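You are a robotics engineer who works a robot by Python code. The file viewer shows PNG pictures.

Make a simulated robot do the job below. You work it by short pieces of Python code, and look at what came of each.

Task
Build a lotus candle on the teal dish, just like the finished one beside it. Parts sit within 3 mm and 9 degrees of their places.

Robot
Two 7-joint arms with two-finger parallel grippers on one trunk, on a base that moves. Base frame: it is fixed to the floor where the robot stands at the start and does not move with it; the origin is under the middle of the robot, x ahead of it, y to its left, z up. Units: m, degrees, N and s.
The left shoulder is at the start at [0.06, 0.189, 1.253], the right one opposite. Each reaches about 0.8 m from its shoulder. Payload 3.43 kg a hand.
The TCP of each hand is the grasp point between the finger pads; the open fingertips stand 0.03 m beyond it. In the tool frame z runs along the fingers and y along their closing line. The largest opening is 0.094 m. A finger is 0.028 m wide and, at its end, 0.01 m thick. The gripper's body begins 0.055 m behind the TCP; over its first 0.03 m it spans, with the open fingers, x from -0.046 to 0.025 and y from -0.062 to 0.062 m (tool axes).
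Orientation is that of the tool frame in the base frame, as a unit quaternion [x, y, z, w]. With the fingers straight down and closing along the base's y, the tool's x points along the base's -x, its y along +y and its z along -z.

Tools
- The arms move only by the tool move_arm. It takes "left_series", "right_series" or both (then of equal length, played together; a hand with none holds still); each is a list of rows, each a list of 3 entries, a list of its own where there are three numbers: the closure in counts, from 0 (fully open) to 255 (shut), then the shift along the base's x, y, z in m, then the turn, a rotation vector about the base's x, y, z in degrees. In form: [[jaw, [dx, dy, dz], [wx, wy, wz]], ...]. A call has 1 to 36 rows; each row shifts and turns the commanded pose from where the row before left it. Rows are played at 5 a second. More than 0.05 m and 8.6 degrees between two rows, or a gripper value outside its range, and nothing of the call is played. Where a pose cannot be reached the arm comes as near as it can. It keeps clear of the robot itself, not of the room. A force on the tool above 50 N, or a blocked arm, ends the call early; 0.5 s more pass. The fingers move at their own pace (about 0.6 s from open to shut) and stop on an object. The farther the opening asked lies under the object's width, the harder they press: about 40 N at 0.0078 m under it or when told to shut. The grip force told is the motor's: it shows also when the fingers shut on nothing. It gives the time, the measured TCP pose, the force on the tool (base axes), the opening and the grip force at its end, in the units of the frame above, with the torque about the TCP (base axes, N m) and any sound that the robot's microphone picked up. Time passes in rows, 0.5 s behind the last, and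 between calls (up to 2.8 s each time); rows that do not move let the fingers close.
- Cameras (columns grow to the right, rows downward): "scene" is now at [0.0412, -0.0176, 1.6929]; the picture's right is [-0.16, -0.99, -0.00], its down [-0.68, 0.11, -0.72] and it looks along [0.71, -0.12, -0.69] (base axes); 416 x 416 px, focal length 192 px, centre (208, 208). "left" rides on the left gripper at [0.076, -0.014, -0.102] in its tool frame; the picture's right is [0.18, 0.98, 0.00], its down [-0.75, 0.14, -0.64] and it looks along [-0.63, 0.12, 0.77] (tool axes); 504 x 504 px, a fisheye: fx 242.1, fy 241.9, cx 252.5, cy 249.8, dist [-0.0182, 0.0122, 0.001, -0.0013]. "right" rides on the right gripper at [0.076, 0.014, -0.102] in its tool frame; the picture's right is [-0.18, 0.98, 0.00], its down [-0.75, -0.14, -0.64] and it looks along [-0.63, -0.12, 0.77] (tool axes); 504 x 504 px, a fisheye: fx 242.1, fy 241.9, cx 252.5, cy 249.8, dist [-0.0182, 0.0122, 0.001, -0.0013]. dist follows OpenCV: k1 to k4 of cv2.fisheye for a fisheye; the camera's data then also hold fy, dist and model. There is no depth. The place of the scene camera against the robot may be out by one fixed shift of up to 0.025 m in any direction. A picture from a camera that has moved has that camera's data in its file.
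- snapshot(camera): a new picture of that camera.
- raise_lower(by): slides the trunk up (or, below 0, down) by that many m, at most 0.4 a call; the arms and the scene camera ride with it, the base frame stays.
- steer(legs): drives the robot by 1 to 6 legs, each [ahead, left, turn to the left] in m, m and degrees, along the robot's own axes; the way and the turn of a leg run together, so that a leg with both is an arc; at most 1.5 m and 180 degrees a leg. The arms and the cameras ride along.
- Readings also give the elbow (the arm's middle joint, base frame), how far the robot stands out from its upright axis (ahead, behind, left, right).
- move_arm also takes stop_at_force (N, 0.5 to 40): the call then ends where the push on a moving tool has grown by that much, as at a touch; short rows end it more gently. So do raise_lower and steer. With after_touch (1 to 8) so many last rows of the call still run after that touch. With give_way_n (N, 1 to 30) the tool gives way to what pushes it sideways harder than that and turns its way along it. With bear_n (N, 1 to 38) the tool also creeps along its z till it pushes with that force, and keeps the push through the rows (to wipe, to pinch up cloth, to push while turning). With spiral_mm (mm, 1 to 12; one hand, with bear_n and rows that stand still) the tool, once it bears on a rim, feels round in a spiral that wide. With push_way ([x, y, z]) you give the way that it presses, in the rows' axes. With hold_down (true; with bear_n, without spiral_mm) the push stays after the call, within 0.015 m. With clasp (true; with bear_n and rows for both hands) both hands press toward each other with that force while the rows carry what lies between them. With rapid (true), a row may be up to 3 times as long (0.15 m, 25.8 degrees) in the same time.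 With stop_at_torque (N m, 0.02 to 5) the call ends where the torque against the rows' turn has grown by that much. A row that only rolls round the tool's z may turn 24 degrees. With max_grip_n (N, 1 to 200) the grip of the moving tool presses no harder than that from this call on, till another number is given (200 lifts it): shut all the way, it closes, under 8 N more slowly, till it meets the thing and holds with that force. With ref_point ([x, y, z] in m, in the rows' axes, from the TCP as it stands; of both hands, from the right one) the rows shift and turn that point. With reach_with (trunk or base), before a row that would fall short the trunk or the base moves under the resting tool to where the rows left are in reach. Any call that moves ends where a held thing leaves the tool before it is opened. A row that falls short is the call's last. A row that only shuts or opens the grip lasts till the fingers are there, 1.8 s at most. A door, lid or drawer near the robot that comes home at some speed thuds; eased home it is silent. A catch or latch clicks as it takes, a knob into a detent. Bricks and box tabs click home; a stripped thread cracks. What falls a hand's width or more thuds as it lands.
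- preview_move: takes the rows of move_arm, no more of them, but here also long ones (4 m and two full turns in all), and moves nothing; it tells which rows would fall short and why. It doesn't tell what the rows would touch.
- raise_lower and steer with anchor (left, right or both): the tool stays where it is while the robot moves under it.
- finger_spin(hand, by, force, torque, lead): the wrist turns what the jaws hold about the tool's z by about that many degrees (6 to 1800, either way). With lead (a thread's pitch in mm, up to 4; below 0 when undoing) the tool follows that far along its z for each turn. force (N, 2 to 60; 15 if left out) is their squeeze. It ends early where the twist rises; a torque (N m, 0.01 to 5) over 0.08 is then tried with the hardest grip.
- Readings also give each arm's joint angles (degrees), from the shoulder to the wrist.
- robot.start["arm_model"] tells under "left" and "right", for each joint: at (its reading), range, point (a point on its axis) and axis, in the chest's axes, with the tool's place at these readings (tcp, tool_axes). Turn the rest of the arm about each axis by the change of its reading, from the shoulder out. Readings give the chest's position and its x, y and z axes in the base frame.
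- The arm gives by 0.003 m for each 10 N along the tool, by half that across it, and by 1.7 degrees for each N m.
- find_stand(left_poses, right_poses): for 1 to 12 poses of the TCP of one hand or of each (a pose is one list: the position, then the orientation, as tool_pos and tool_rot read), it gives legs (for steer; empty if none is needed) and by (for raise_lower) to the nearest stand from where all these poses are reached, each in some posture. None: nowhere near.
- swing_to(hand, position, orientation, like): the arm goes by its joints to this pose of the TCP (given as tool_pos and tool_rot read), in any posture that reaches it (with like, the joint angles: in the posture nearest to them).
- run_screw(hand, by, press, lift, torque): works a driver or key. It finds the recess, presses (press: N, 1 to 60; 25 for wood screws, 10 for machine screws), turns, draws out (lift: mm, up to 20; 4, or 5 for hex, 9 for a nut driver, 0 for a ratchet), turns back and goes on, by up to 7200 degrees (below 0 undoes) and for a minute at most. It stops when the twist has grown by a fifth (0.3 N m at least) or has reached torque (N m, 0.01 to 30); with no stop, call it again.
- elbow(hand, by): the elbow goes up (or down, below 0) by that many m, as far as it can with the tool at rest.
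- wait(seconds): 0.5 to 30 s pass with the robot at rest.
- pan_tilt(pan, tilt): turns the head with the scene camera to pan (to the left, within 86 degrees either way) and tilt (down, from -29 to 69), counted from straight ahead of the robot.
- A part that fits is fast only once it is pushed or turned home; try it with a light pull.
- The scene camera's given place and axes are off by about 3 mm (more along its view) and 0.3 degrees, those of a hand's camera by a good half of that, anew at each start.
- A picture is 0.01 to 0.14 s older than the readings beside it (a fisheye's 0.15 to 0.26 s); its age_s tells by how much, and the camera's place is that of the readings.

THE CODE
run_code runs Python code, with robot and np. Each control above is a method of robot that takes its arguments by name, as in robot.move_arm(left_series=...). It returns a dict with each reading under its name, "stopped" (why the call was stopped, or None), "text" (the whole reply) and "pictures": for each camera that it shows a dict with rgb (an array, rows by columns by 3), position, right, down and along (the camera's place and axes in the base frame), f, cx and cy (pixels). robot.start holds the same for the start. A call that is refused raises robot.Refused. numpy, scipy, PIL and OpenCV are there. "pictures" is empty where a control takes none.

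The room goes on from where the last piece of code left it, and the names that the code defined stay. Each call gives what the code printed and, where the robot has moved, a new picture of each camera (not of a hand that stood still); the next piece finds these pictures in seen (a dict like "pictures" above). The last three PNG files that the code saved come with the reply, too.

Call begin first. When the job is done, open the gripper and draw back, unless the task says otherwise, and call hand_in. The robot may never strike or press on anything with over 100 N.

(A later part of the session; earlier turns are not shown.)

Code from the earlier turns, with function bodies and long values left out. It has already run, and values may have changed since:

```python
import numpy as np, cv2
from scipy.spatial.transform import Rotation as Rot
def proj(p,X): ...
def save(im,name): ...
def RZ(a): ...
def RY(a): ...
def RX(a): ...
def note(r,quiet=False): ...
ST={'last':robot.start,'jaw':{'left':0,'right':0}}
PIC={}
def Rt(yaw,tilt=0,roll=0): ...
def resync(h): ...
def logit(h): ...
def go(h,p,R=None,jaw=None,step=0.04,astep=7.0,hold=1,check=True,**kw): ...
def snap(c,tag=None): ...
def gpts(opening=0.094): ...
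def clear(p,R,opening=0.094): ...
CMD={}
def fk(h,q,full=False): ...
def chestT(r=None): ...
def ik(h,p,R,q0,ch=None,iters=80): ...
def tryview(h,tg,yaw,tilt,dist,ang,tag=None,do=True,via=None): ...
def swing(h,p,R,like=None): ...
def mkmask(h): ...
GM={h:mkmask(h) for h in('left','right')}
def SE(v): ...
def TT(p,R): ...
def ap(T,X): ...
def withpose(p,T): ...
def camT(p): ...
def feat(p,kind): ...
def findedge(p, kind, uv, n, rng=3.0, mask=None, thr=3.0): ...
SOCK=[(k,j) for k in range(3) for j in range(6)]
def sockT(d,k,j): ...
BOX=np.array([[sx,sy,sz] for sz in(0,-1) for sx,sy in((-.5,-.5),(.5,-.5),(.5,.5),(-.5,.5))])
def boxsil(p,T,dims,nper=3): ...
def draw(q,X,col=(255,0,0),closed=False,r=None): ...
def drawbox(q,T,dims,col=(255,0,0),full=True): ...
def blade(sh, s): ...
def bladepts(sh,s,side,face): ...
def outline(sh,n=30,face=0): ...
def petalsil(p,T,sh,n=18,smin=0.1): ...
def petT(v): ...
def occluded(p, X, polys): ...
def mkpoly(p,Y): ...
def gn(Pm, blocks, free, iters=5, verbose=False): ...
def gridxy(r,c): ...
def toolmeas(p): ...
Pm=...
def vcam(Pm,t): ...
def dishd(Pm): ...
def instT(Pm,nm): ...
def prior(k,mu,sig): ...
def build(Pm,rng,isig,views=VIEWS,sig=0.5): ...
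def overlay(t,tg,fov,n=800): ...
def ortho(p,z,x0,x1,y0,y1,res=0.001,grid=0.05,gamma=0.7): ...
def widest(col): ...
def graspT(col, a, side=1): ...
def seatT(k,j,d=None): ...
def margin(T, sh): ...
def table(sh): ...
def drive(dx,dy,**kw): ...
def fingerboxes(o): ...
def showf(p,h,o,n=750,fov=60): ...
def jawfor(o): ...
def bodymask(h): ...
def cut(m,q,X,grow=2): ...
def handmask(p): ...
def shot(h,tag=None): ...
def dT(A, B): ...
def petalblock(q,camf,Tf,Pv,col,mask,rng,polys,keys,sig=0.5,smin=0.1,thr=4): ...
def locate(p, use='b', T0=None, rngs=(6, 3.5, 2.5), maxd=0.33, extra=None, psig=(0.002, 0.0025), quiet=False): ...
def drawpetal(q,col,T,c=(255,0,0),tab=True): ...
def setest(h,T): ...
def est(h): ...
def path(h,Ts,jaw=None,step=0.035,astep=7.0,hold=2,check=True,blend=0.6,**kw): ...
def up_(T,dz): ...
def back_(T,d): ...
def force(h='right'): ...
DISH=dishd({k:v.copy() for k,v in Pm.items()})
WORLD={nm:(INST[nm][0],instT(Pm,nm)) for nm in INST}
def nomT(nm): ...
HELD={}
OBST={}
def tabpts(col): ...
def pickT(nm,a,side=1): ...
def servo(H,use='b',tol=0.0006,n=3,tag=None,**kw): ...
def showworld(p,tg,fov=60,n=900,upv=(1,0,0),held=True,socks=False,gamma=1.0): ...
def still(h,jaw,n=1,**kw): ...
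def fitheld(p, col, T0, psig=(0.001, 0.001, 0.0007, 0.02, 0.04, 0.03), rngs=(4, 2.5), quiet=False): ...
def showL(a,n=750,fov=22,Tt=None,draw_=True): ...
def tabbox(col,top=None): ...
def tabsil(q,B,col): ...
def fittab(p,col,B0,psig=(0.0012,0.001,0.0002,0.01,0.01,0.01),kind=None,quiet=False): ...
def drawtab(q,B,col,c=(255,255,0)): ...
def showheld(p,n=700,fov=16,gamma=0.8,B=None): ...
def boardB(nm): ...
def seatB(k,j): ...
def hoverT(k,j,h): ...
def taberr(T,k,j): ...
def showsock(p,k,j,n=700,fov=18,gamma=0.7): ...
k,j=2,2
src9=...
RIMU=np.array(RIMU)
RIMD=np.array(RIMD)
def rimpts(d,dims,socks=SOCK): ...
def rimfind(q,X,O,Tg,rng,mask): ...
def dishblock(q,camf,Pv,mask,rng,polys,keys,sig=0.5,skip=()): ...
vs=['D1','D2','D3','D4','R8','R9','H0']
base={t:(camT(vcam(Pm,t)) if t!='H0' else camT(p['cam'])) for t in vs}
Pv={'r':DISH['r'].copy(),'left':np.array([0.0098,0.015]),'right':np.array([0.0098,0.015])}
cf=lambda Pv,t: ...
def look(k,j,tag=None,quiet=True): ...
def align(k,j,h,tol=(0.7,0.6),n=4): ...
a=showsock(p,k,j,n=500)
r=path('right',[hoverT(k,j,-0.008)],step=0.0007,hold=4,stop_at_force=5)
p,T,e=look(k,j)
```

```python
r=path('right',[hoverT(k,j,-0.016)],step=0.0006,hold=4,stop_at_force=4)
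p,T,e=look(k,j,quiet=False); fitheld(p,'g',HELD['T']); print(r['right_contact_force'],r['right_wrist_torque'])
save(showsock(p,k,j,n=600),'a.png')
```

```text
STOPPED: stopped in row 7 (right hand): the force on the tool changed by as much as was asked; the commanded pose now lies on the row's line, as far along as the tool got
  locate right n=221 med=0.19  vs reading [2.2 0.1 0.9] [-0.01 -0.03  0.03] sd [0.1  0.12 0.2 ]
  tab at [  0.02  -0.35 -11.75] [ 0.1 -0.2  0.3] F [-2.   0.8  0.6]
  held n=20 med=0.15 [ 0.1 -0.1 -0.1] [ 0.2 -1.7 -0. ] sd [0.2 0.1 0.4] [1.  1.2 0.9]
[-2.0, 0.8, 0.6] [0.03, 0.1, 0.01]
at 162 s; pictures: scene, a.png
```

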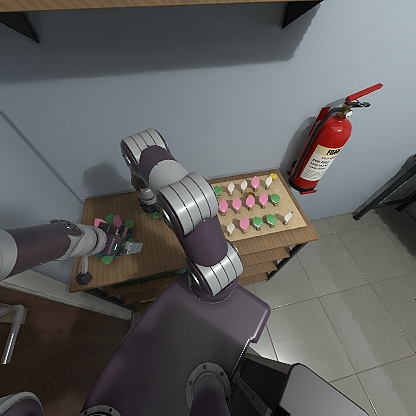

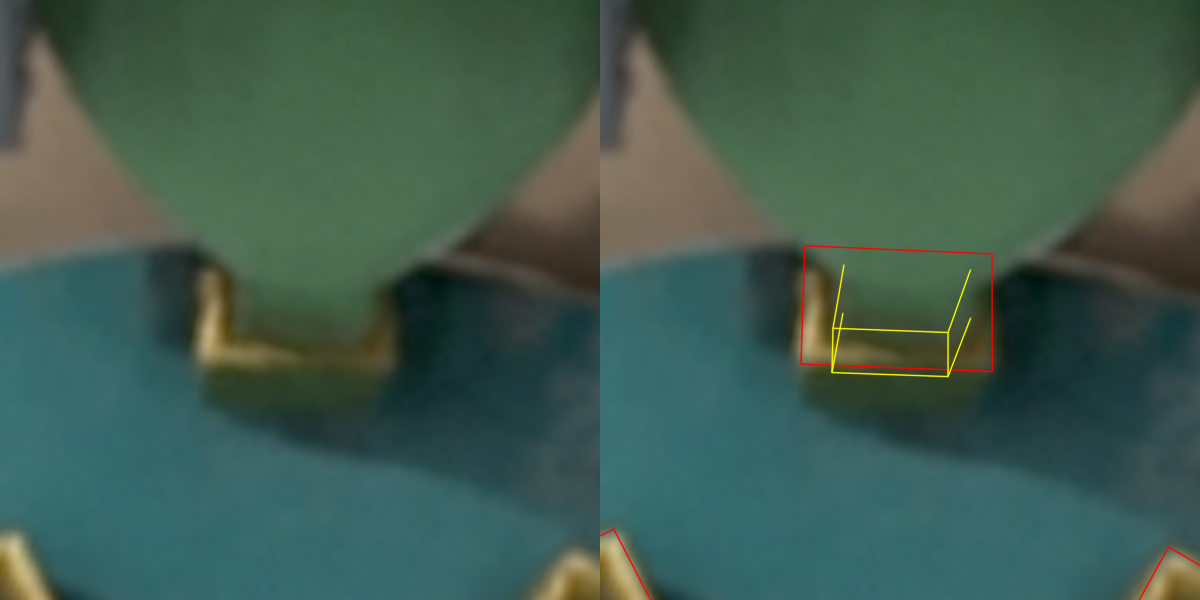

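```python
Tg=est('right'); S=sockT(DISH,k,j); Tg[:3,3]+=0.0004*S[:3,0]+[0,0,-0.004]
r=path('right',[Tg],step=0.0005,hold=4,stop_at_force=6)
p,T,e=look(k,j,quiet=False); fitheld(p,'g',HELD['T']); print(r['right_contact_force'],r['right_wrist_torque'])
r=note(robot.wait(seconds=1)); print(force())
```

```text
locate right n=219 med=0.20  vs reading [ 1.7 -0.2 -0.1] [-0.    0.01  0.01] sd [0.1  0.12 0.2 ]
  tab at [  0.1   -0.65 -14.44] [0.1 0.1 0.2] F [-1.2 -0.5  2.7]
  held n=20 med=0.10 [-0.  -0.1 -0.1] [ 0.2 -2.   0.2] sd [0.2 0.1 0.4] [1.  1.2 0.9]
[-2.6, -0.8, 2.7] [-0.03, 0.03, -0.04]
[-1.42 -0.86  2.43]
at 166 s; pictures: scene
```

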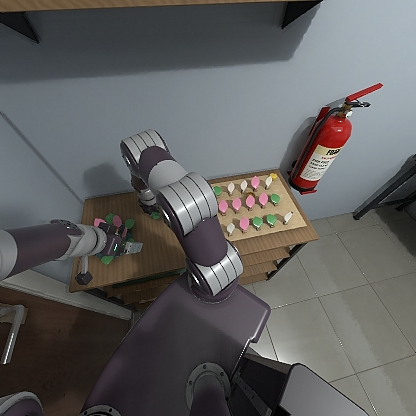

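```python
Tg=est('right'); Tg[:3,3]+=[0,0,-0.0015]
r=path('right',[Tg],step=0.0005,hold=4,stop_at_force=6)
p,T,e=look(k,j,quiet=False); fitheld(p,'g',HELD['T']); print(r['right_contact_force'],r['right_wrist_torque'])
Tp=T@HELD['T']
r=still('right',jawfor(0.056),4); print(r['right_grip_width'],force())
Th=HELD['T']; HELD.clear()
p2=shot('right'); WORLD['d22']=('g',Tp); T=locate(p2,'x d'[2:],quiet=False); setest('right',T)
Tn=T@fitheld(p2,'g',np.linalg.inv(T)@Tp)
print('petal vs nominal seat',*dT(seatT(2,2,DISH),Tn))
save(np.hstack([showworld(p,Tp[:3,3],fov=40,n=700)['rgb'],showworld(p2,Tp[:3,3],fov=40,n=700)['rgb']]),'a.png')
```

```text
locate right n=213 med=0.22  vs reading [ 2.3 -0.   0.7] [-0.01 -0.04 -0.06] sd [0.1  0.12 0.2 ]
  tab at [  0.7   -0.66 -15.02] [ 0.1 -0.   0.2] F [-2.4 -0.4  4.2]
  held n=20 med=0.09 [-0.  -0.2 -0.2] [ 0.3 -0.8  0.5] sd [0.2 0.1 0.4] [1.  1.2 0.9]
[-2.2, -1.5, 4.0] [-0.03, 0.01, -0.04]
0.0559 [-0.47 -0.22  0.21]
  locate right n=253 med=0.23  vs reading [ 2.2 -0.5  0.1] [-0.07 -0.01 -0.12] sd [0.09 0.1  0.17]
  held n=33 med=0.12 [ 0.7  0.4 -0.7] [0.2 1.3 0.8] sd [0.2 0.1 0.4] [0.9 1.  0.9]
petal vs nominal seat [-0.4  0.5 -0.9] [-1.84  1.4   0.21]
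at 169 s; pictures: scene, right, a.png
```

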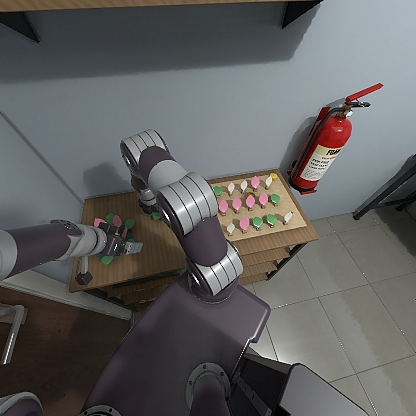

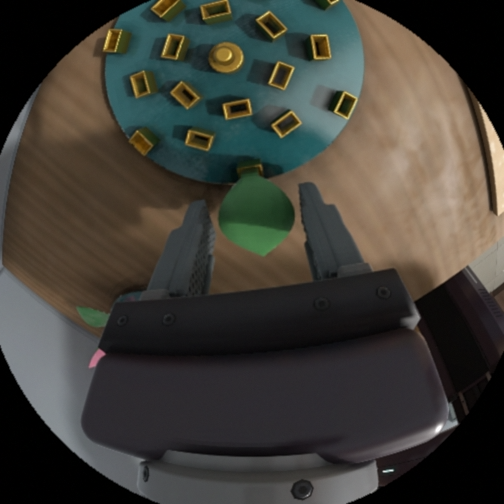

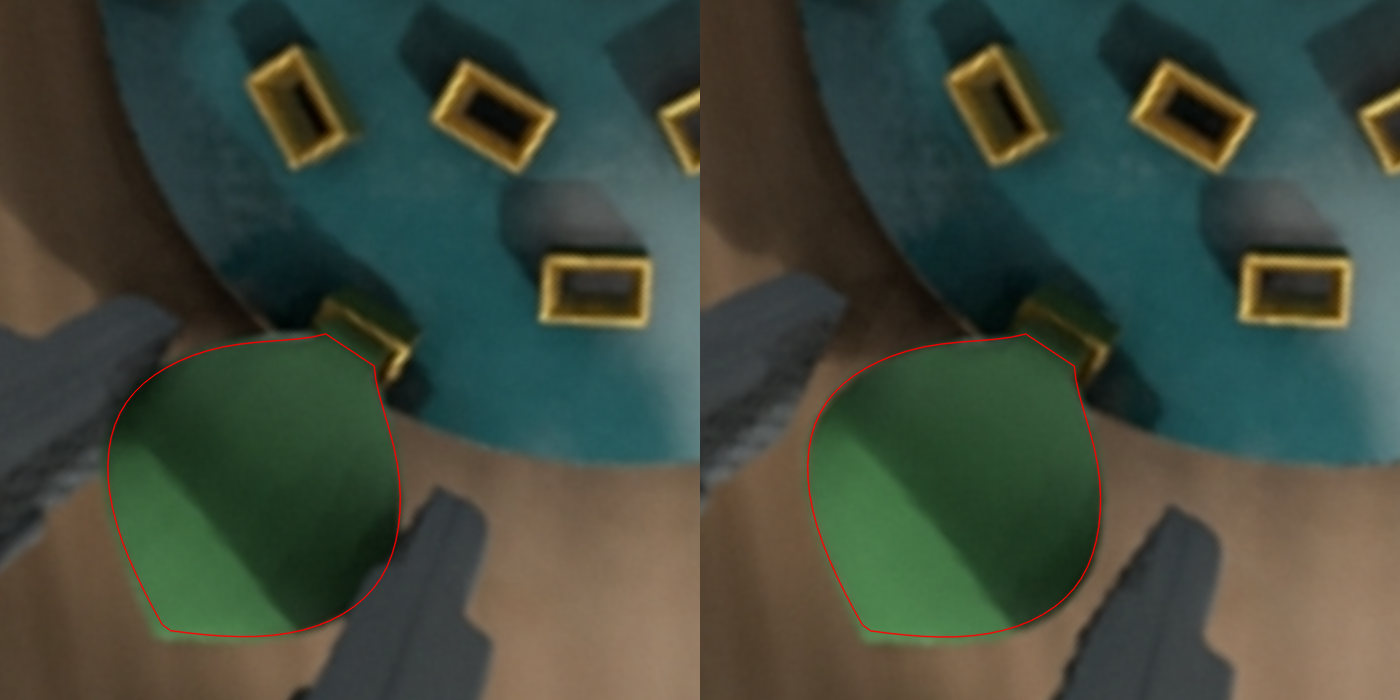

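```python
WORLD['d22']=('g',Tn)
r=path('right',[up_(T,0.03)],step=0.008,hold=0,stop_at_force=5)
r=path('right',[up_(T,0.11)],hold=2)
p=shot('right'); T=locate(p,'d'); setest('right',T)
save(np.hstack([ortho(vcam(Pm,'D2'),0.804,0.6,0.9,-0.2,0.2,res=0.0005,grid=0.02),ortho(vcam(Pm,'R4'),0.804,0.6,0.9,-0.7,-0.3,res=0.0005,grid=0.02)]),'a.png')
save(showworld(p,(0.66,0.02,0.83),fov=50),'b.png')
```

```text
locate right n=316 med=0.28  vs reading [1.2 0.1 1.4] [-0.05 -0.1  -0.09] sd [0.35 0.35 0.3 ]
at 172 s; pictures: scene, right, a.png, b.png
```

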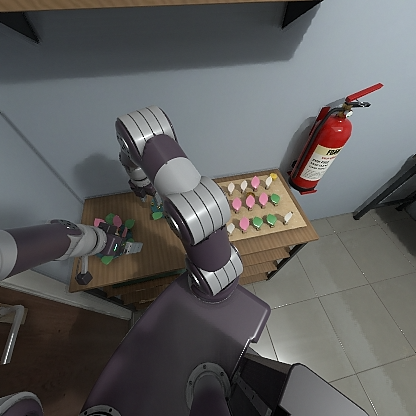

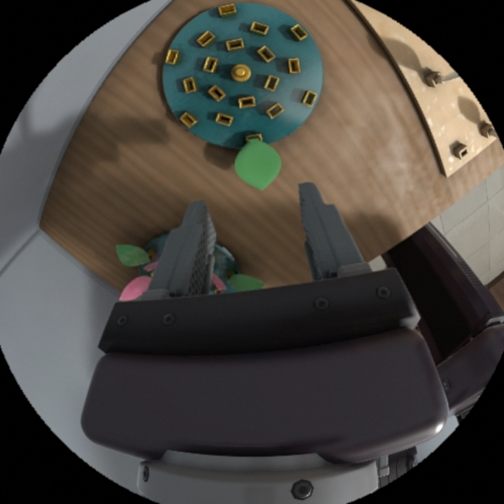

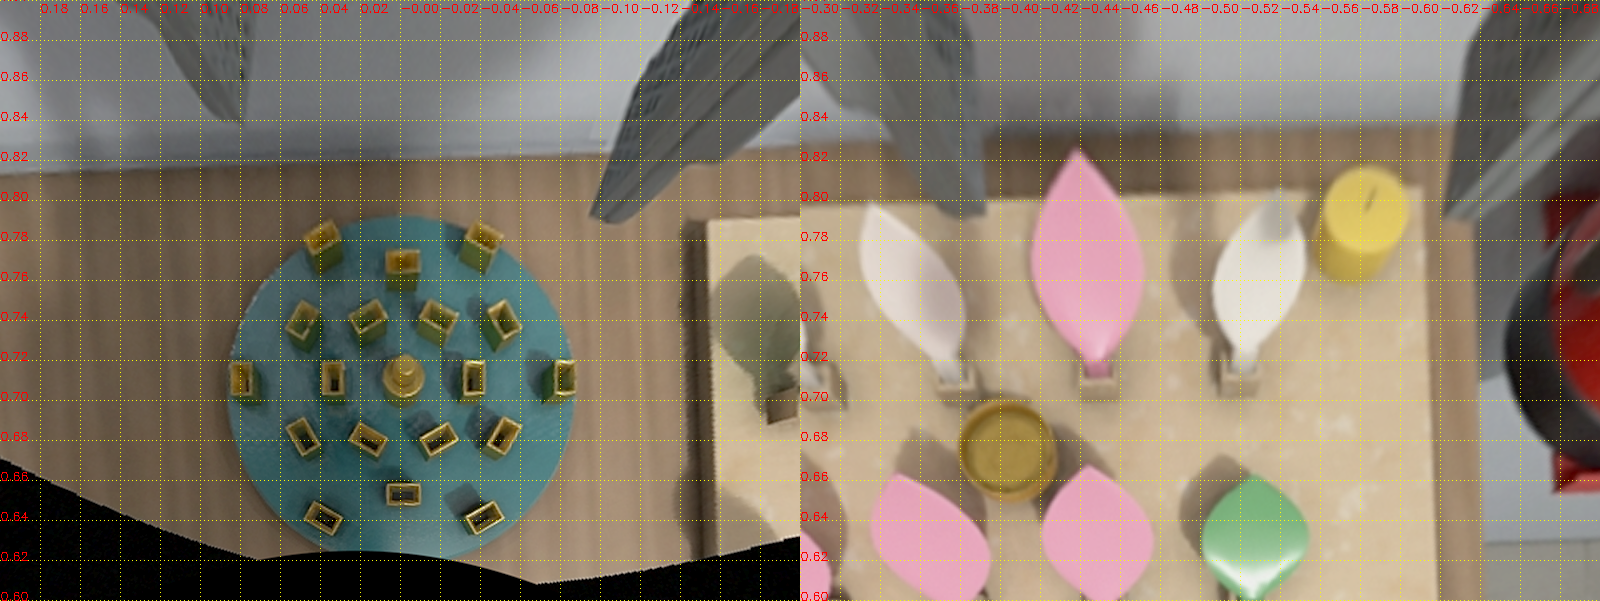

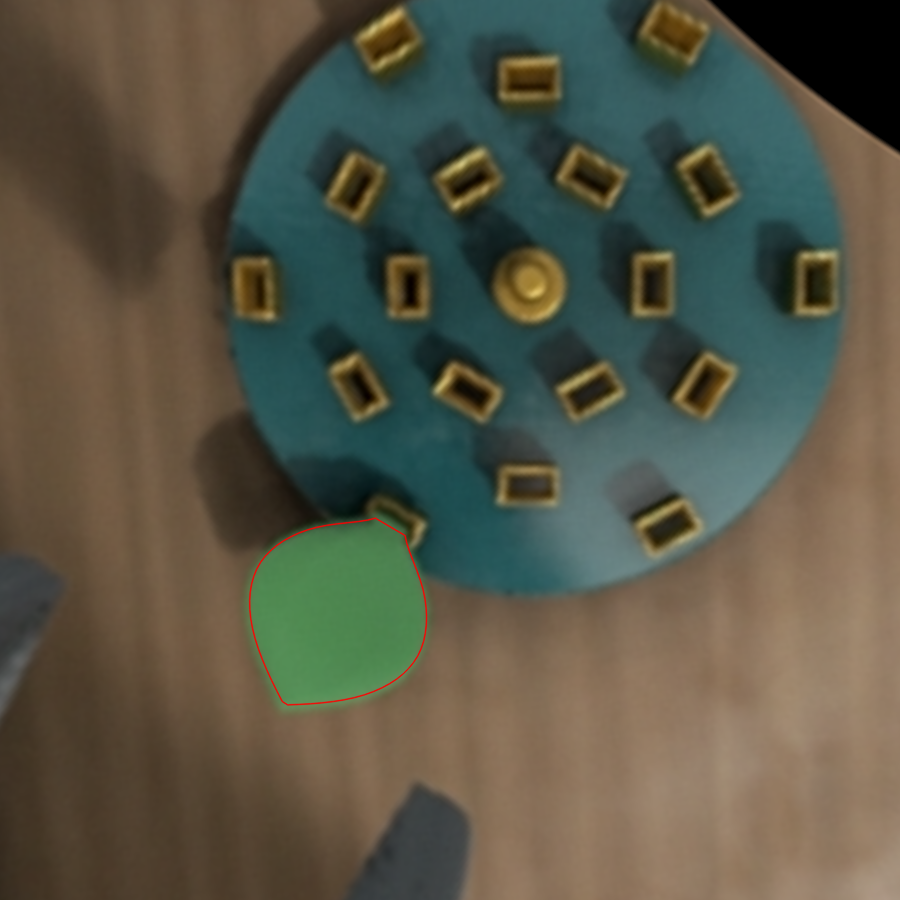

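```python
src10 = r'''
def handboxes(o):
    B=[]
    for s in(1,-1):
        for (xw,t,z0,z1) in((0.014,0.010,0,0.03),(0.016,0.015,-0.05,0)):
            y=sorted([s*o/2,s*(o/2+t)]); B.append(([-xw,y[0],z0],[xw,y[1],z1]))
    B+=[([-.031,-.052,-.1],[.026,.052,-.047]),([-.05,-.02,-.093],[-.03,.02,-.054]),([.06,-.008,-.135],[.106,.036,-.092]),([-.04,-.04,-.25],[.04,.04,-.1])]
    return [(np.array(a),np.array(b)) for a,b in B]
def petalcloud(col):
    s=np.linspace(0,1,25); return np.vstack([bladepts(Pm['sh'+col],s,u,0) for u in(-1,-.5,0,.5,1)])
CLOUD={c:petalcloud(c) for c in 'gpw'}
def clearance(T,o,skip=(),world=None):
    world=WORLD if world is None else world
    Ti=np.linalg.inv(T); B=handboxes(o); best=(9,'')
    obs={nm:ap(Tp,CLOUD[c]) for nm,(c,Tp) in world.items() if nm not in skip}
    obs['sockets']=np.vstack([ap(sockT(DISH,k,j),BOX[:4]*DISH['dims']) for k,j in SOCK]); obs.update({k:v for k,v in OBST.items() if k not in skip}); obs.update({k:v for k,v in OBST2.items() if k not in skip})
    for nm,X in obs.items():
        Y=ap(Ti,X)
        for i,(a,b) in enumerate(B):
            d=np.linalg.norm(np.maximum(np.maximum(a-Y,Y-b),0),axis=1).min()-0.0015
            if d<best[0]: best=(d,nm+'/'+'ffffBbCW'[i])
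    C=ap(T,np.array([[x,y,z] for a,b in B for x in(a[0],b[0]) for y in(a[1],b[1]) for z in(a[2],b[2])]))
    return 'gap %.1f (%s) wall %.1f floor %.1f'%(best[0]*1e3,best[1],(0.818-0.03*C[:,1]-C[:,0]).min()*1e3,(C[:,2].min()-0.813)*1e3)
def graspT(col,a,side=1,ex=0.0,d=None):
    s,x,z,w,th=widest(col)
    if col in 'gp':
        R=Rt(0,a); d=d or {'g':0.011,'p':0.007}[col]
        return TT(np.array([x,0,z])-(0.03-d)*R[:,2]+ex*R[:,0],R)
    x,z,w,th=blade(Pm['shw'],0.75); R=RY(np.degrees(th))@Rt(90*side,a)
    return TT(np.array([x,0,z])-(0.03-(d or 0.014))*R[:,2]+ex*R[:,0],R)
def pickT(nm,a,side=1,ex=0.0,d=None):
    col,T=WORLD[nm]; g=graspT(col,a,side,ex,d); s,x,z,w,th=widest(col)
    if col=='w': x,z,w,th=blade(Pm['shw'],0.75)
    F=TT([0,0,0],RZ(np.degrees(Pm['grid'][2]))@RY(np.degrees(Pm['bow'][2]) if col=='w' else 0)); pt=np.array([x,0,z])
    F[:3,3]=ap(T,[pt])[0]-F[:3,:3]@pt
    return F@g
def ring(c,r,z0,z1,n=16):
    a=np.linspace(0,2*np.pi,n,endpoint=False); return np.array([[c[0]+r*np.cos(t),c[1]+r*np.sin(t),z] for z in(z0,z1) for t in a])
'''
open('lib10.py','w').write(src10); exec(src10)
OBST2={'cup':ring((0.655,-0.402),0.022,0.82,0.832),'candle':ring((0.775,-0.572),0.018,0.81,0.84)}
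PLAN=[('b03',(2,3),0,0,None),('b04',(2,4),5,0,None),('b15',(2,1),15,0,None),('b21',(2,5),25,0.007,0.009),('b20',(2,0),25,0.007,0.009),
      ('b02',(1,4),0,0,None),('b11',(1,3),0,0,None),('b12',(1,2),0,0,None),('b13',(1,5),15,0,None),('b14',(1,1),20,0,None),('b24',(1,0),25,0,None)]
Wd=dict(WORLD); sh_=chestT()[0]+chestT()[1]@[0.0584,-0.1877,0]
for nm,(k,j),a,ex,d in PLAN:
    col=WORLD[nm][0]; o=2*widest(col)[3]+0.007; G=pickT(nm,a,1,ex,d); H=seatT(k,j,DISH)@graspT(col,a,1,ex,d)
    print(nm,'pick:',clearance(G,o,[nm],Wd),'reach',int(1e3*margin(G,sh_[:2])[0]),'| place',(k,j),clearance(H,o,[],Wd),'reach',int(1e3*margin(H,sh_[:2])[0]))
    Wd.pop(nm); Wd['d%d%d'%(k,j)]=(col,seatT(k,j,DISH))
```

```text
b03 pick: gap 2.5 (b02/f) wall 273.4 floor 16.1 reach 166 | place (2, 3) gap 18.1 (sockets/f) wall 87.6 floor 19.9 reach 154
b04 pick: gap 6.5 (b05/f) wall 279.6 floor 15.3 reach 135 | place (2, 4) gap 18.0 (sockets/f) wall 65.6 floor 18.7 reach 79
b15 pick: gap 2.1 (b14/f) wall 185.2 floor 12.8 reach 54 | place (2, 1) gap 18.3 (sockets/f) wall 61.5 floor 16.7 reach 65
b21 pick: gap 5.7 (b20/f) wall 97.8 floor 10.2 reach 197 | place (2, 5) gap 17.2 (sockets/f) wall 9.2 floor 13.9 reach 110
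b20 pick: gap 15.4 (b10/C) wall 98.3 floor 10.2 reach 219 | place (2, 0) gap 17.2 (sockets/f) wall 8.1 floor 13.9 reach 126
b02 pick: gap 11.2 (b01/f) wall 276.8 floor 34.0 reach 215 | place (1, 4) gap 6.0 (d24/f) wall 66.7 floor 37.9 reach 112
b11 pick: gap 7.8 (b12/f) wall 168.9 floor 34.3 reach 156 | place (1, 3) gap 6.0 (d23/f) wall 80.1 floor 37.9 reach 132
b12 pick: gap 7.7 (b13/f) wall 168.5 floor 34.4 reach 126 | place (1, 2) gap 6.0 (d21/f) wall 91.6 floor 37.9 reach 77
b13 pick: gap 7.5 (b14/f) wall 189.6 floor 31.0 reach 163 | place (1, 5) gap 9.3 (d24/f) wall 31.3 floor 34.5 reach 70
b14 pick: gap 21.8 (cup/f) wall 197.0 floor 30.3 reach 129 | place (1, 1) gap 10.2 (d21/f) wall 32.4 floor 33.5 reach 105
b24 pick: gap 10.2 (b23/f) wall 93.8 floor 29.1 reach 78 | place (1, 0) gap 10.7 (d20/f) wall 29.4 floor 32.6 reach 141
at 172 s; pictures: none, as the robot has not moved
```

```python
src11 = r'''
class Halt(Exception): pass
def yawof(T,near=None):
    y=np.degrees(np.arctan2(-T[0,1],T[1,1]))
    if near is not None: y=near+(y-near+180)%360-180
    return y
def transit(T1,yaw1=None,z=0.99,jaw=None,via=None,hold=2):
    # lift, then carry at height z with the yaw run through without wrapping, and end at T1
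    T0=est('right'); y0=yawof(T0,ST.get('yaw',0)); y1=yawof(T1,yaw1 if yaw1 is not None else 0)
    A=RZ(-y0)@T0[:3,:3]; B=RZ(-y1)@T1[:3,:3]; w=Rot.from_matrix(B@A.T).as_rotvec()
    pa=T0[:3,3].copy(); pb=T1[:3,3].copy(); pa[2]=max(pa[2],z); pb[2]=max(pb[2],z); Ts=[]
    if pa[2]>T0[2,3]+0.002: Ts.append(TT(pa,T0[:3,:3]))
    n=int(max(1,np.ceil(abs(y1-y0)/24),np.ceil(np.linalg.norm(pb-pa)/0.1)))
    for i in range(1,n+1):
        t=i/n; pp=pa*(1-t)+pb*t
        if via is not None: pp=pp+np.array(via)*np.sin(np.pi*t)
        Ts.append(TT(pp,RZ(y0+(y1-y0)*t)@Rot.from_rotvec(w*t).as_matrix()@A))
    if pb[2]>T1[2,3]+0.002: Ts.append(T1)
    try: r=path('right',Ts,jaw=jaw,hold=hold,astep=8.2)
    finally:
        q=ST['last']['right_joint angles']; ST['yaw']=yawof(est('right'),ST['last']['robot x, y, heading'][2]-q[0]-q[6]-q[4]*np.cos(np.radians(q[5])))
    if r.get('stopped'): raise Halt('transit stopped')
    return r
def chk(r):
    if r.get('stopped'): raise Halt('stopped: F=%s'%force())
    return r
def approach(G,o,yaw=None,use='b',z=0.99,h1=0.055,h2=0.02):
    transit(up_(G,h1),yaw,z=z,jaw=jawfor(o),hold=3)
    p,T=servo(up_(G,h1),use,tol=0.0015,n=1)
    chk(path('right',[up_(G,h2)],step=0.008,hold=3,stop_at_force=5))
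    p,T=servo(up_(G,h2),use,tol=0.001,n=2,stop_at_force=5)
    chk(path('right',[G],step=0.004,hold=3,stop_at_force=4))
    p,T=servo(G,use,n=3,stop_at_force=4)
    print('  joints',ST['last']['right_joint angles'])
    return p,T
def grab(nm,p,T,grip=25,lift=0.05):
    col,Tp=WORLD[nm]; Th=fitheld(p,col,np.linalg.inv(T)@Tp)
    r=still('right',255,5,max_grip_n=grip); print('  grip',r['right_grip_width'],r['right_grip_force'],force().round(1))
    WORLD.pop(nm); HELD.update(col=col,T=Th,name=nm,B=None)
    p1=shot('right',nm+'_shut'); T2=locate(p1,'b',quiet=True); setest('right',T2); print('  hand moved',*dT(T,T2))
    HELD['T']=fitheld(p1,col,np.linalg.inv(T2)@T@Th); HELD['B0']=np.linalg.inv(T2)@boardB(nm)
    chk(path('right',[up_(T2,0.016)],step=0.002,hold=0,stop_at_force=7,blend=0.3))
    r=path('right',[up_(T2,lift)],step=0.012,hold=3); print('  lifted',r['right_grip_width'],force().round(1))
    p=shot('right',nm+'_up'); setest('right',locate(p,'b',quiet=True))
    HELD['T']=fitheld(p,col,HELD['T']); HELD['B']=fittab(p,col,HELD['B0'])
    return p
def pick(nm,a,side=1,ex=0,d=None,o=None,yaw=None):
    col=WORLD[nm][0]; G=pickT(nm,a,side,ex,d); o=o or 2*widest(col)[3]+0.0068
    p,T=approach(G,o,yaw); return grab(nm,p,T)
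def over(k,j,yaw=None,z=0.99,via=None):
    az=60*j+(0 if k==1 else 30); yaw=(az+155)%360-155 if yaw is None else yaw
    r=transit(hoverT(k,j,0.075 if k==0 else 0.045),yaw,z=z,via=via); print('  joints',r['right_joint angles'])
    p,T,e=look(k,j,quiet=False,wide=True)
    chk(path('right',[hoverT(k,j,0.012)],step=0.008,hold=3,stop_at_force=4))
    p,T,e=look(k,j,quiet=False)
    HELD['T']=fitheld(p,HELD['col'],HELD['T'])
    return p,T,e
def look(k,j,tag=None,quiet=True,wide=False):
    p=shot('right',tag); T=locate(p,'d',quiet=quiet,rngs=(6,4,2.5) if wide else (4,3,2.5),T0=TT(p['T0'][:3,3]+ST.get('doff',0),p['T0'][:3,:3])); setest('right',T); e=taberr(T,k,j)
    ST['doff']=0.7*ST.get('doff',0)+0.3*(T[:3,3]-p['T0'][:3,3])
    print('  tab at',*e,'F',force().round(1)); return p,T,e[0]
def insert(k,j,fmax=5):
    S=sockT(DISH,k,j)[:3,:3]
    for attempt in range(4):
        p,T,e=align(k,j,0.0025,tol=(0.8,0.8))
        r=path('right',[hoverT(k,j,-0.007)],step=0.0008,hold=3,stop_at_force=fmax); p,T,e=look(k,j)
        if e[2]<-1.5: break
    else: raise Halt('not entering')
    for i in range(7):
        if r.get('stopped'): note(robot.wait(seconds=0.6))
        F=force(); Tg=est('right'); Fl=np.r_[F[:2],0]
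        if e[2]<-13.3 and (F[2]>1.8 or r.get('stopped')): break
        if e[2]<-15.5: break
        sh=np.clip(Fl*0.0002,-0.0007,0.0007)*(np.linalg.norm(Fl)>1.0)-S@np.r_[e[:2],0]*(0.001 if e[2]>-5 else 0.0005)
        Tg[:3,3]+=sh; Tm=Tg.copy(); Tg[2,3]+=(-0.0158-e[2]/1000)
        r=path('right',[Tm,Tg],step=0.0006,hold=4,stop_at_force=fmax+1); p,T,e=look(k,j)
    fitheld(p,HELD['col'],HELD['T'])
    if e[2]>-13.0: raise Halt('not home')
    return p,T,e
def release(k,j,o,rise=0.10):
    col=HELD['col']; Tp=est('right')@HELD['T']; nm='d%d%d'%(k,j)
    r=still('right',jawfor(o),3); print('  open',r['right_grip_width'],force().round(1)); HELD.clear(); WORLD[nm]=(col,Tp)
    p=shot('right',nm+'_rel'); T=locate(p,'d',quiet=True,T0=est('right')); setest('right',T)
    Tn=T@fitheld(p,col,np.linalg.inv(T)@Tp); WORLD[nm]=(col,Tn)
    E=np.linalg.inv(seatT(k,j,DISH))@Tn; print('  petal vs seat',(E[:3,3]*1e3).round(1),Rot.from_matrix(E[:3,:3]).as_rotvec(degrees=True).round(1))
    chk(path('right',[up_(T,0.022 if col!='w' else 0.035)],step=0.005,hold=0,stop_at_force=4,blend=0.3))
    path('right',[up_(T,rise)],hold=2)
    p=shot('right',nm+'_after'); setest('right',locate(p,'d',T0=TT(p['T0'][:3,3]+ST.get('doff',0),p['T0'][:3,:3])))
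    return p
'''
open('lib11.py','w').write(src11); exec(src11)
ST['yaw']=150
p=pick('b03',0)
save(showheld(p),'a.png')
```

```text
locate right n=202 med=0.25  vs reading [0.1 0.1 0.7] [0.02 0.05 0.05] sd [0.12 0.13 0.11]
  err [ 3.7  3.8 -0.9] [ 0.01 -0.29  0.23] F [-0.1 -0.  -0.5]
  err [-1.1 -1.5  0.2] [ 0.08  0.13 -0.26] F [-0.1 -0.1  0. ]
  locate right n=157 med=0.33  vs reading [-0.8 -1.2  0.9] [ 0.09 -0.07  0.19] sd [0.07 0.09 0.09]
  err [ 0.7 -1.  -0.6] [-0.09  0.19  0.21] F [-0.1  0.   0.1]
  locate right n=146 med=0.43  vs reading [0.2 0.  0.4] [ 0.07 -0.1   0.24] sd [0.05 0.08 0.08]
  err [ 0.9 -1.1 -0.4] [-0.22  0.11 -0.34] F [ 0.1 -0.1 -0.2]
  err [-0.2  0.4  1.2] [ 0.3  -0.05  0.21] F [-0.2  0.4 -0.1]
  joints [90.3, 28.2, 46.2, 85.1, -1.0, 20.3, -46.7]
  held n=27 med=0.16 [-0.7  0.1  0.3] [-0.3 -2.1 -0.1] sd [0.2 0.1 0.4] [0.9 1.1 0.9]
  grip 0.0442 23.5 [0.6 1.1 0.7]
  hand moved [0.1 0.6 0.2] [ 0.24  0.11 -0.05]
  held n=20 med=0.10 [ 0.2 -1.  -0.2] [0.5 0.  0.3] sd [0.3 0.1 0.5] [1.  1.1 0.9]
  lifted 0.0442 [-0.6  0.4  0.1]
  held n=20 med=0.16 [ 0.2 -0.1 -0.3] [0.5 0.1 0.9] sd [0.3 0.1 0.5] [1.  1.1 1. ]
  tab n=17 med=0.14 [ 0.59 -0.89  0.  ] [ 0.2 -0.   0.1] bias px [-0.37] sd [0.17 0.12 0.2 ]
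at 190 s; pictures: scene, right, a.png
```

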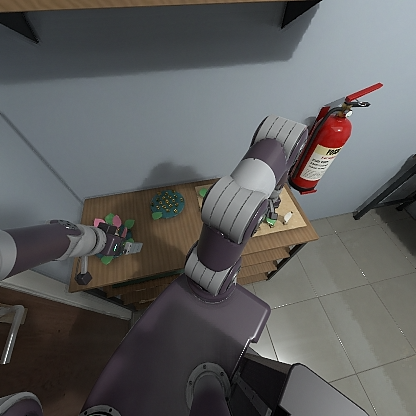

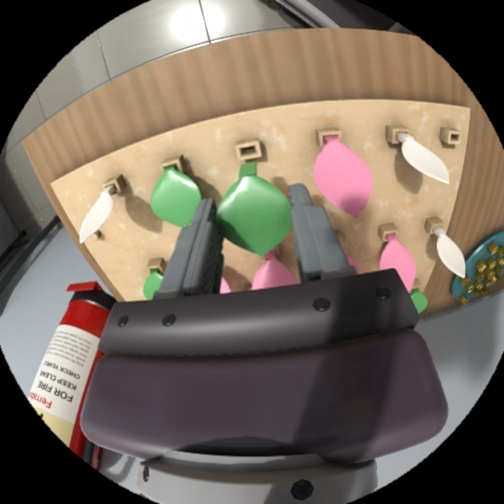

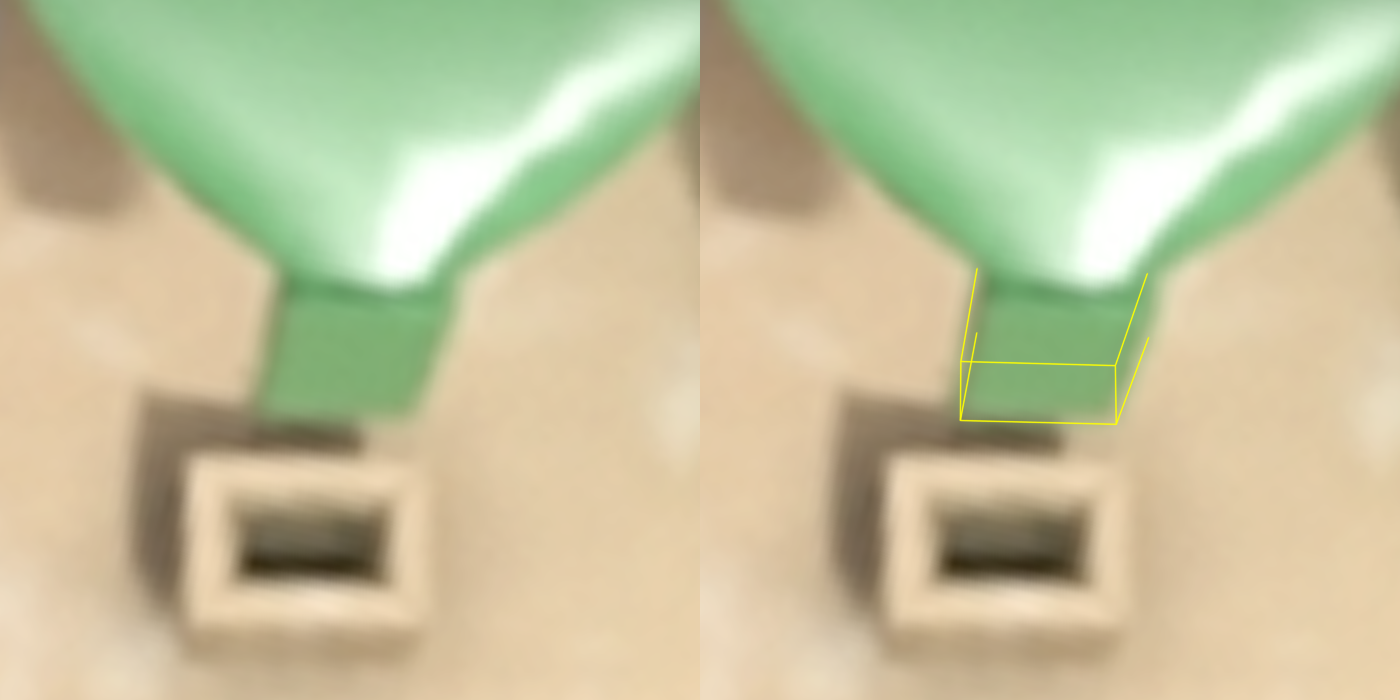

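```python
def setest(h,T,g=0.6):
    p0,Ra=CMD[h]; d=T[:3,3]-p0; n=np.linalg.norm(d); keep=min((1-g)*n,0.0007)
    w=Rot.from_matrix(T[:3,:3]@Ra.T).as_rotvec(); k2=min((1-g)*np.linalg.norm(w),0.002)
    CMD[h]=[T[:3,3]-d/max(n,1e-9)*keep,Rot.from_rotvec(-w/max(np.linalg.norm(w),1e-9)*k2).as_matrix()@T[:3,:3]]
k,j=2,3
p,T,e=over(k,j)
save(showsock(p,k,j),'a.png')
```

```text
joints [32.7, 21.5, 41.4, 87.7, 0.4, 29.5, 161.6]
  locate right n=300 med=0.14  vs reading [3.2 0.5 0.4] [-0.09 -0.05 -0.14] sd [0.21 0.22 0.23]
  tab at [-2.43  4.9  45.55] [ 0.1 -0.3 -0.2] F [ 0.4  0.2 -0.7]
  locate right n=265 med=0.16  vs reading [ 2.4  0.4 -0. ] [-0.04  0.01 -0.1 ] sd [0.13 0.15 0.21]
  tab at [-0.4  -0.46 11.37] [-0.   0.2 -0.1] F [ 0.   0.1 -0.2]
  held n=20 med=0.11 [ 0.3 -0.2 -0. ] [ 0.6 -1.   0.2] sd [0.3 0.1 0.5] [1.  1.1 0.9]
at 198 s; pictures: scene, right, a.png
```

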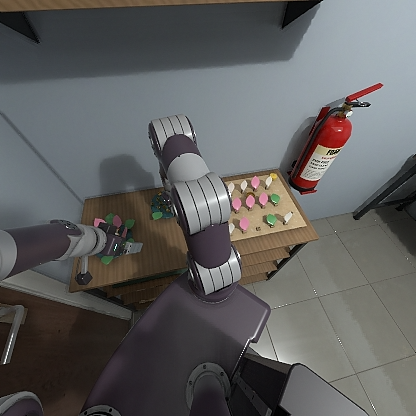

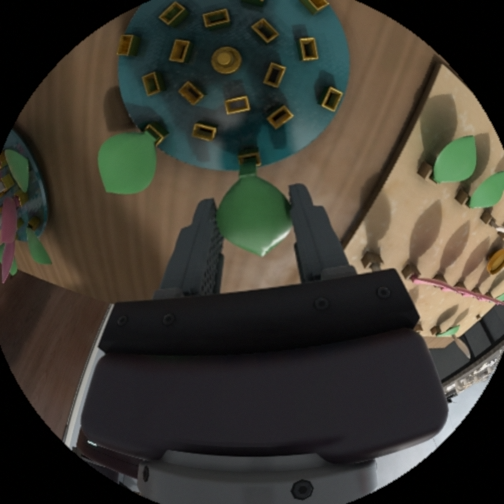

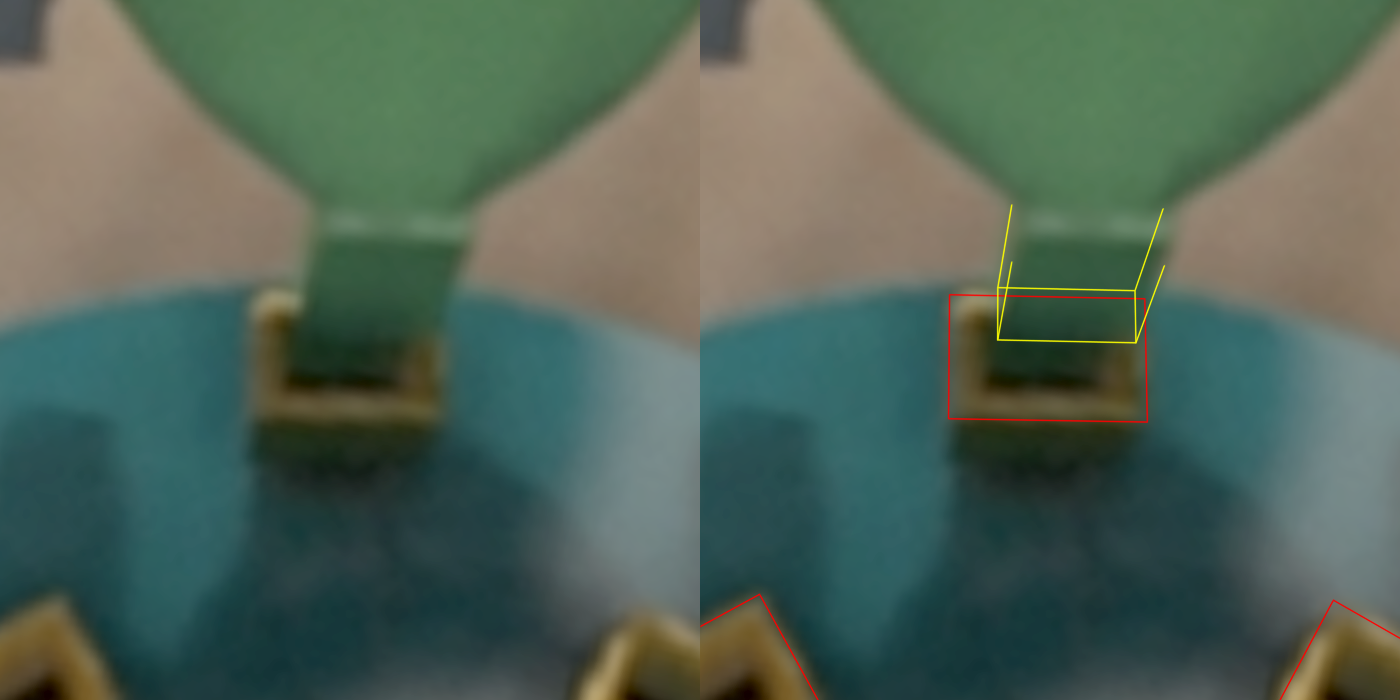

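```python
p,T,e=insert(k,j)
a=showsock(p,k,j,n=500)
p=release(k,j,0.055)
save(a,'a.png'); save(showworld(p,(0.68,0.0,0.83),fov=55,n=800),'b.png')
```

```text
tab at [ 0.02 -0.3   2.24] [-0.   0.2 -0.1] F [0.1 0.1 0.2]
STOPPED: stopped in row 11 (right hand): the force on the tool changed by as much as was asked; the commanded pose now lies on the row's line, as far along as the tool got
  tab at [ 0.58  0.47 -3.7 ] [ 0.2 -0.4  0. ] F [-1.1 -1.   0.4]
STOPPED: stopped in row 6 (right hand): the force on the tool changed by as much as was asked; the commanded pose now lies on the row's line, as far along as the tool got
  tab at [ 0.66  0.1  -4.  ] [ 0.1 -0.5  0.1] F [-3.8 -1.4  1.7]
  tab at [  0.28  -0.44 -14.51] [ 0.2 -0.4  0. ] F [-1.7 -0.8  3.2]
  held n=20 med=0.17 [ 0.  -0.  -0.1] [ 0.5  0.7 -0.1] sd [0.3 0.1 0.5] [1.  1.1 0.9]
  open 0.0553 [-0.3 -0.1  0.7]
  held n=31 med=0.15 [-0.7  0.7  0.3] [ 0.   0.3 -0.1] sd [0.2 0.1 0.4] [0.9 1.  0.9]
  petal vs seat [ 1.1 -0.5 -1.2] [ 2.9 -0.8  0.7]
  locate right n=336 med=0.20  vs reading [2.6 0.7 2.1] [-0.04 -0.12 -0.05] sd [0.31 0.31 0.28]
at 214 s; pictures: scene, right, a.png, b.png
```

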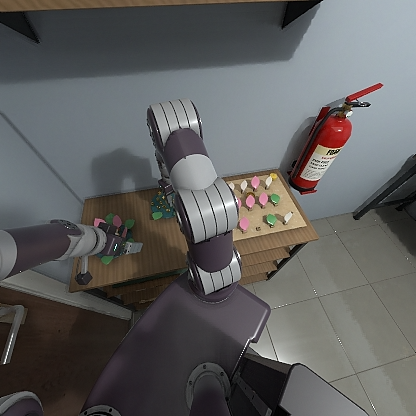

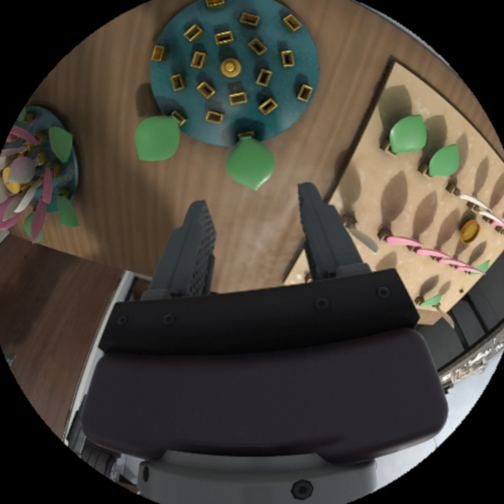

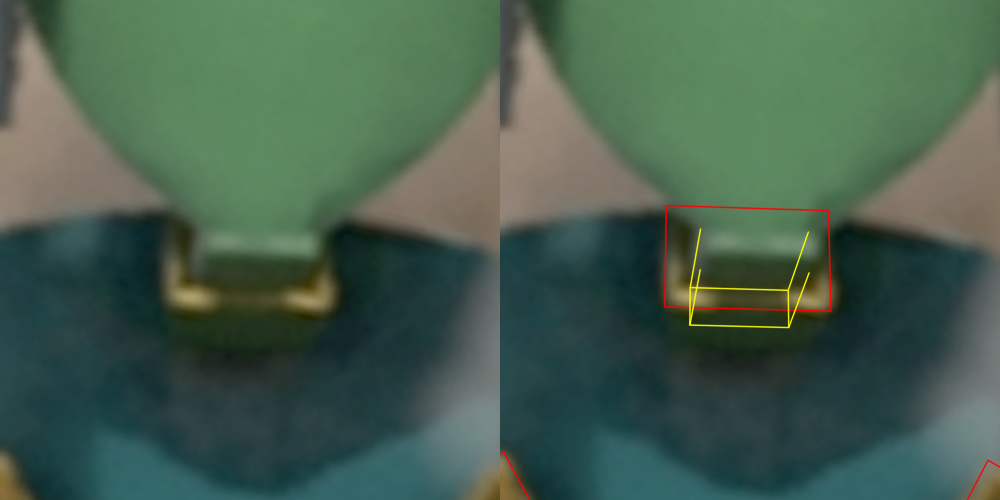

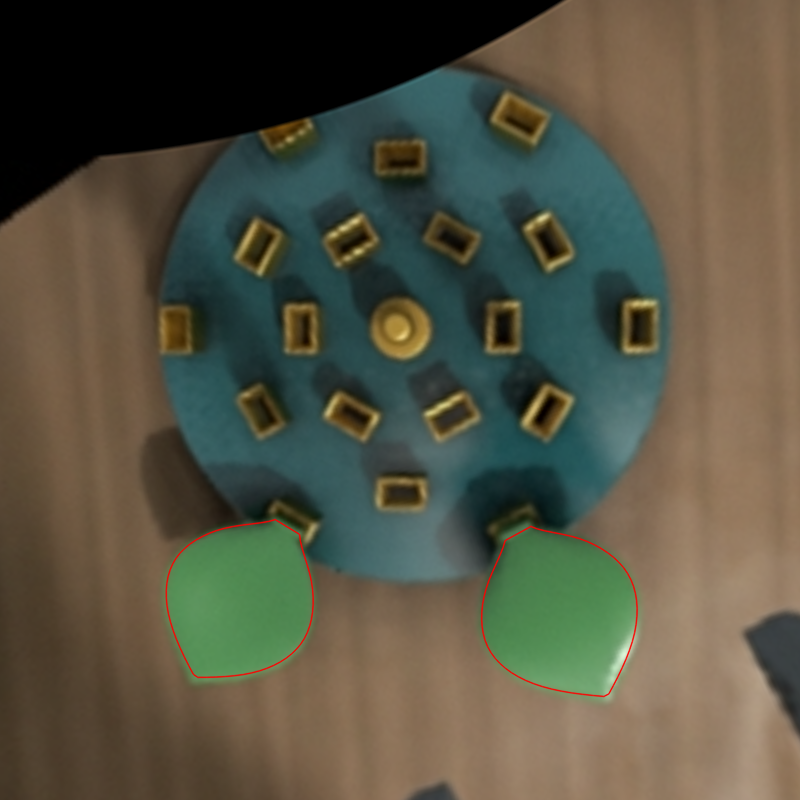

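```python
def bias(dx=-0.0008): HELD['B']=HELD['B']@TT([dx,0,0],np.eye(3))
p=pick('b04',5); a=showheld(p,n=500); bias()
k,j=2,4
p,T,e=over(k,j)
save(np.vstack([a,showsock(p,k,j,n=500)]),'a.png')
```

```text
locate right n=196 med=0.30  vs reading [ 1.  -1.1 -0.1] [-0.03  0.09  0.13] sd [0.12 0.14 0.14]
  err [ 4.3 -3.2 -0.3] [-0.15 -0.17 -0.41] F [ 0.  -0.2 -0.2]
  err [-0.3 -0.2  0.2] [-0.1   0.27  0.13] F [ 0.4 -0.3  0.2]
  locate right n=127 med=0.39  vs reading [-0.4  0.4  0. ] [-0.19  0.02  0.06] sd [0.09 0.1  0.12]
  err [ 0.1 -0.7  1.3] [0.4  0.2  0.17] F [-0.3 -0.2 -0. ]
  locate right n=106 med=0.36  vs reading [1.  0.  0.6] [-0.09 -0.04  0.03] sd [0.07 0.09 0.11]
  err [ 0.6  0.2 -0.6] [ 0.23 -0.23 -0.06] F [-0.   0.2 -0.2]
  joints [98.8, 35.3, 39.7, 78.9, 9.9, 23.6, -65.5]
  held n=29 med=0.18 [-0.3 -0.  -0.1] [-0.6 -1.3 -0.4] sd [0.3 0.1 0.4] [0.8 0.9 1. ]
  grip 0.0441 23.3 [1.1 1.1 0.4]
  hand moved [ 0.6 -0.3 -0.2] [0.56 0.   0.05]
  held n=20 med=0.16 [-0.2 -1.5 -0.2] [ 0.  -1.6 -0.5] sd [0.3 0.1 0.5] [0.9 1.1 1. ]
  lifted 0.0441 [-0.4 -0.2  0.1]
  held n=20 med=0.13 [ 0.2 -0.1 -0.2] [ 0.2 -0.7  0.2] sd [0.3 0.1 0.5] [0.9 1.1 1. ]
  tab n=18 med=0.08 [ 1.69 -1.15  0.02] [ 0.2 -0.  -0.1] bias px [-0.29] sd [0.17 0.11 0.2 ]
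  joints [37.4, 36.4, 30.8, 72.4, -7.5, 41.2, 102.3]
  locate right n=299 med=0.16  vs reading [2.8 0.7 0.2] [-0.03 -0.02 -0.11] sd [0.2  0.22 0.23]
  tab at [-2.61  6.17 47.55] [-0.1 -0.2 -0.1] F [ 0.4  0.1 -0.2]
  locate right n=251 med=0.15  vs reading [1.8 1.1 0.8] [-0.02  0.04 -0.13] sd [0.13 0.14 0.21]
  tab at [ 1.58 -2.97 11.01] [-0.3 -0.2 -0.1] F [-0.1  0.   0.1]
  held n=20 med=0.10 [ 0.4 -0.1 -0.3] [ 0.3 -0.8 -0.1] sd [0.3 0.1 0.5] [0.9 1.1 1. ]
at 238 s; pictures: scene, right, a.png
```

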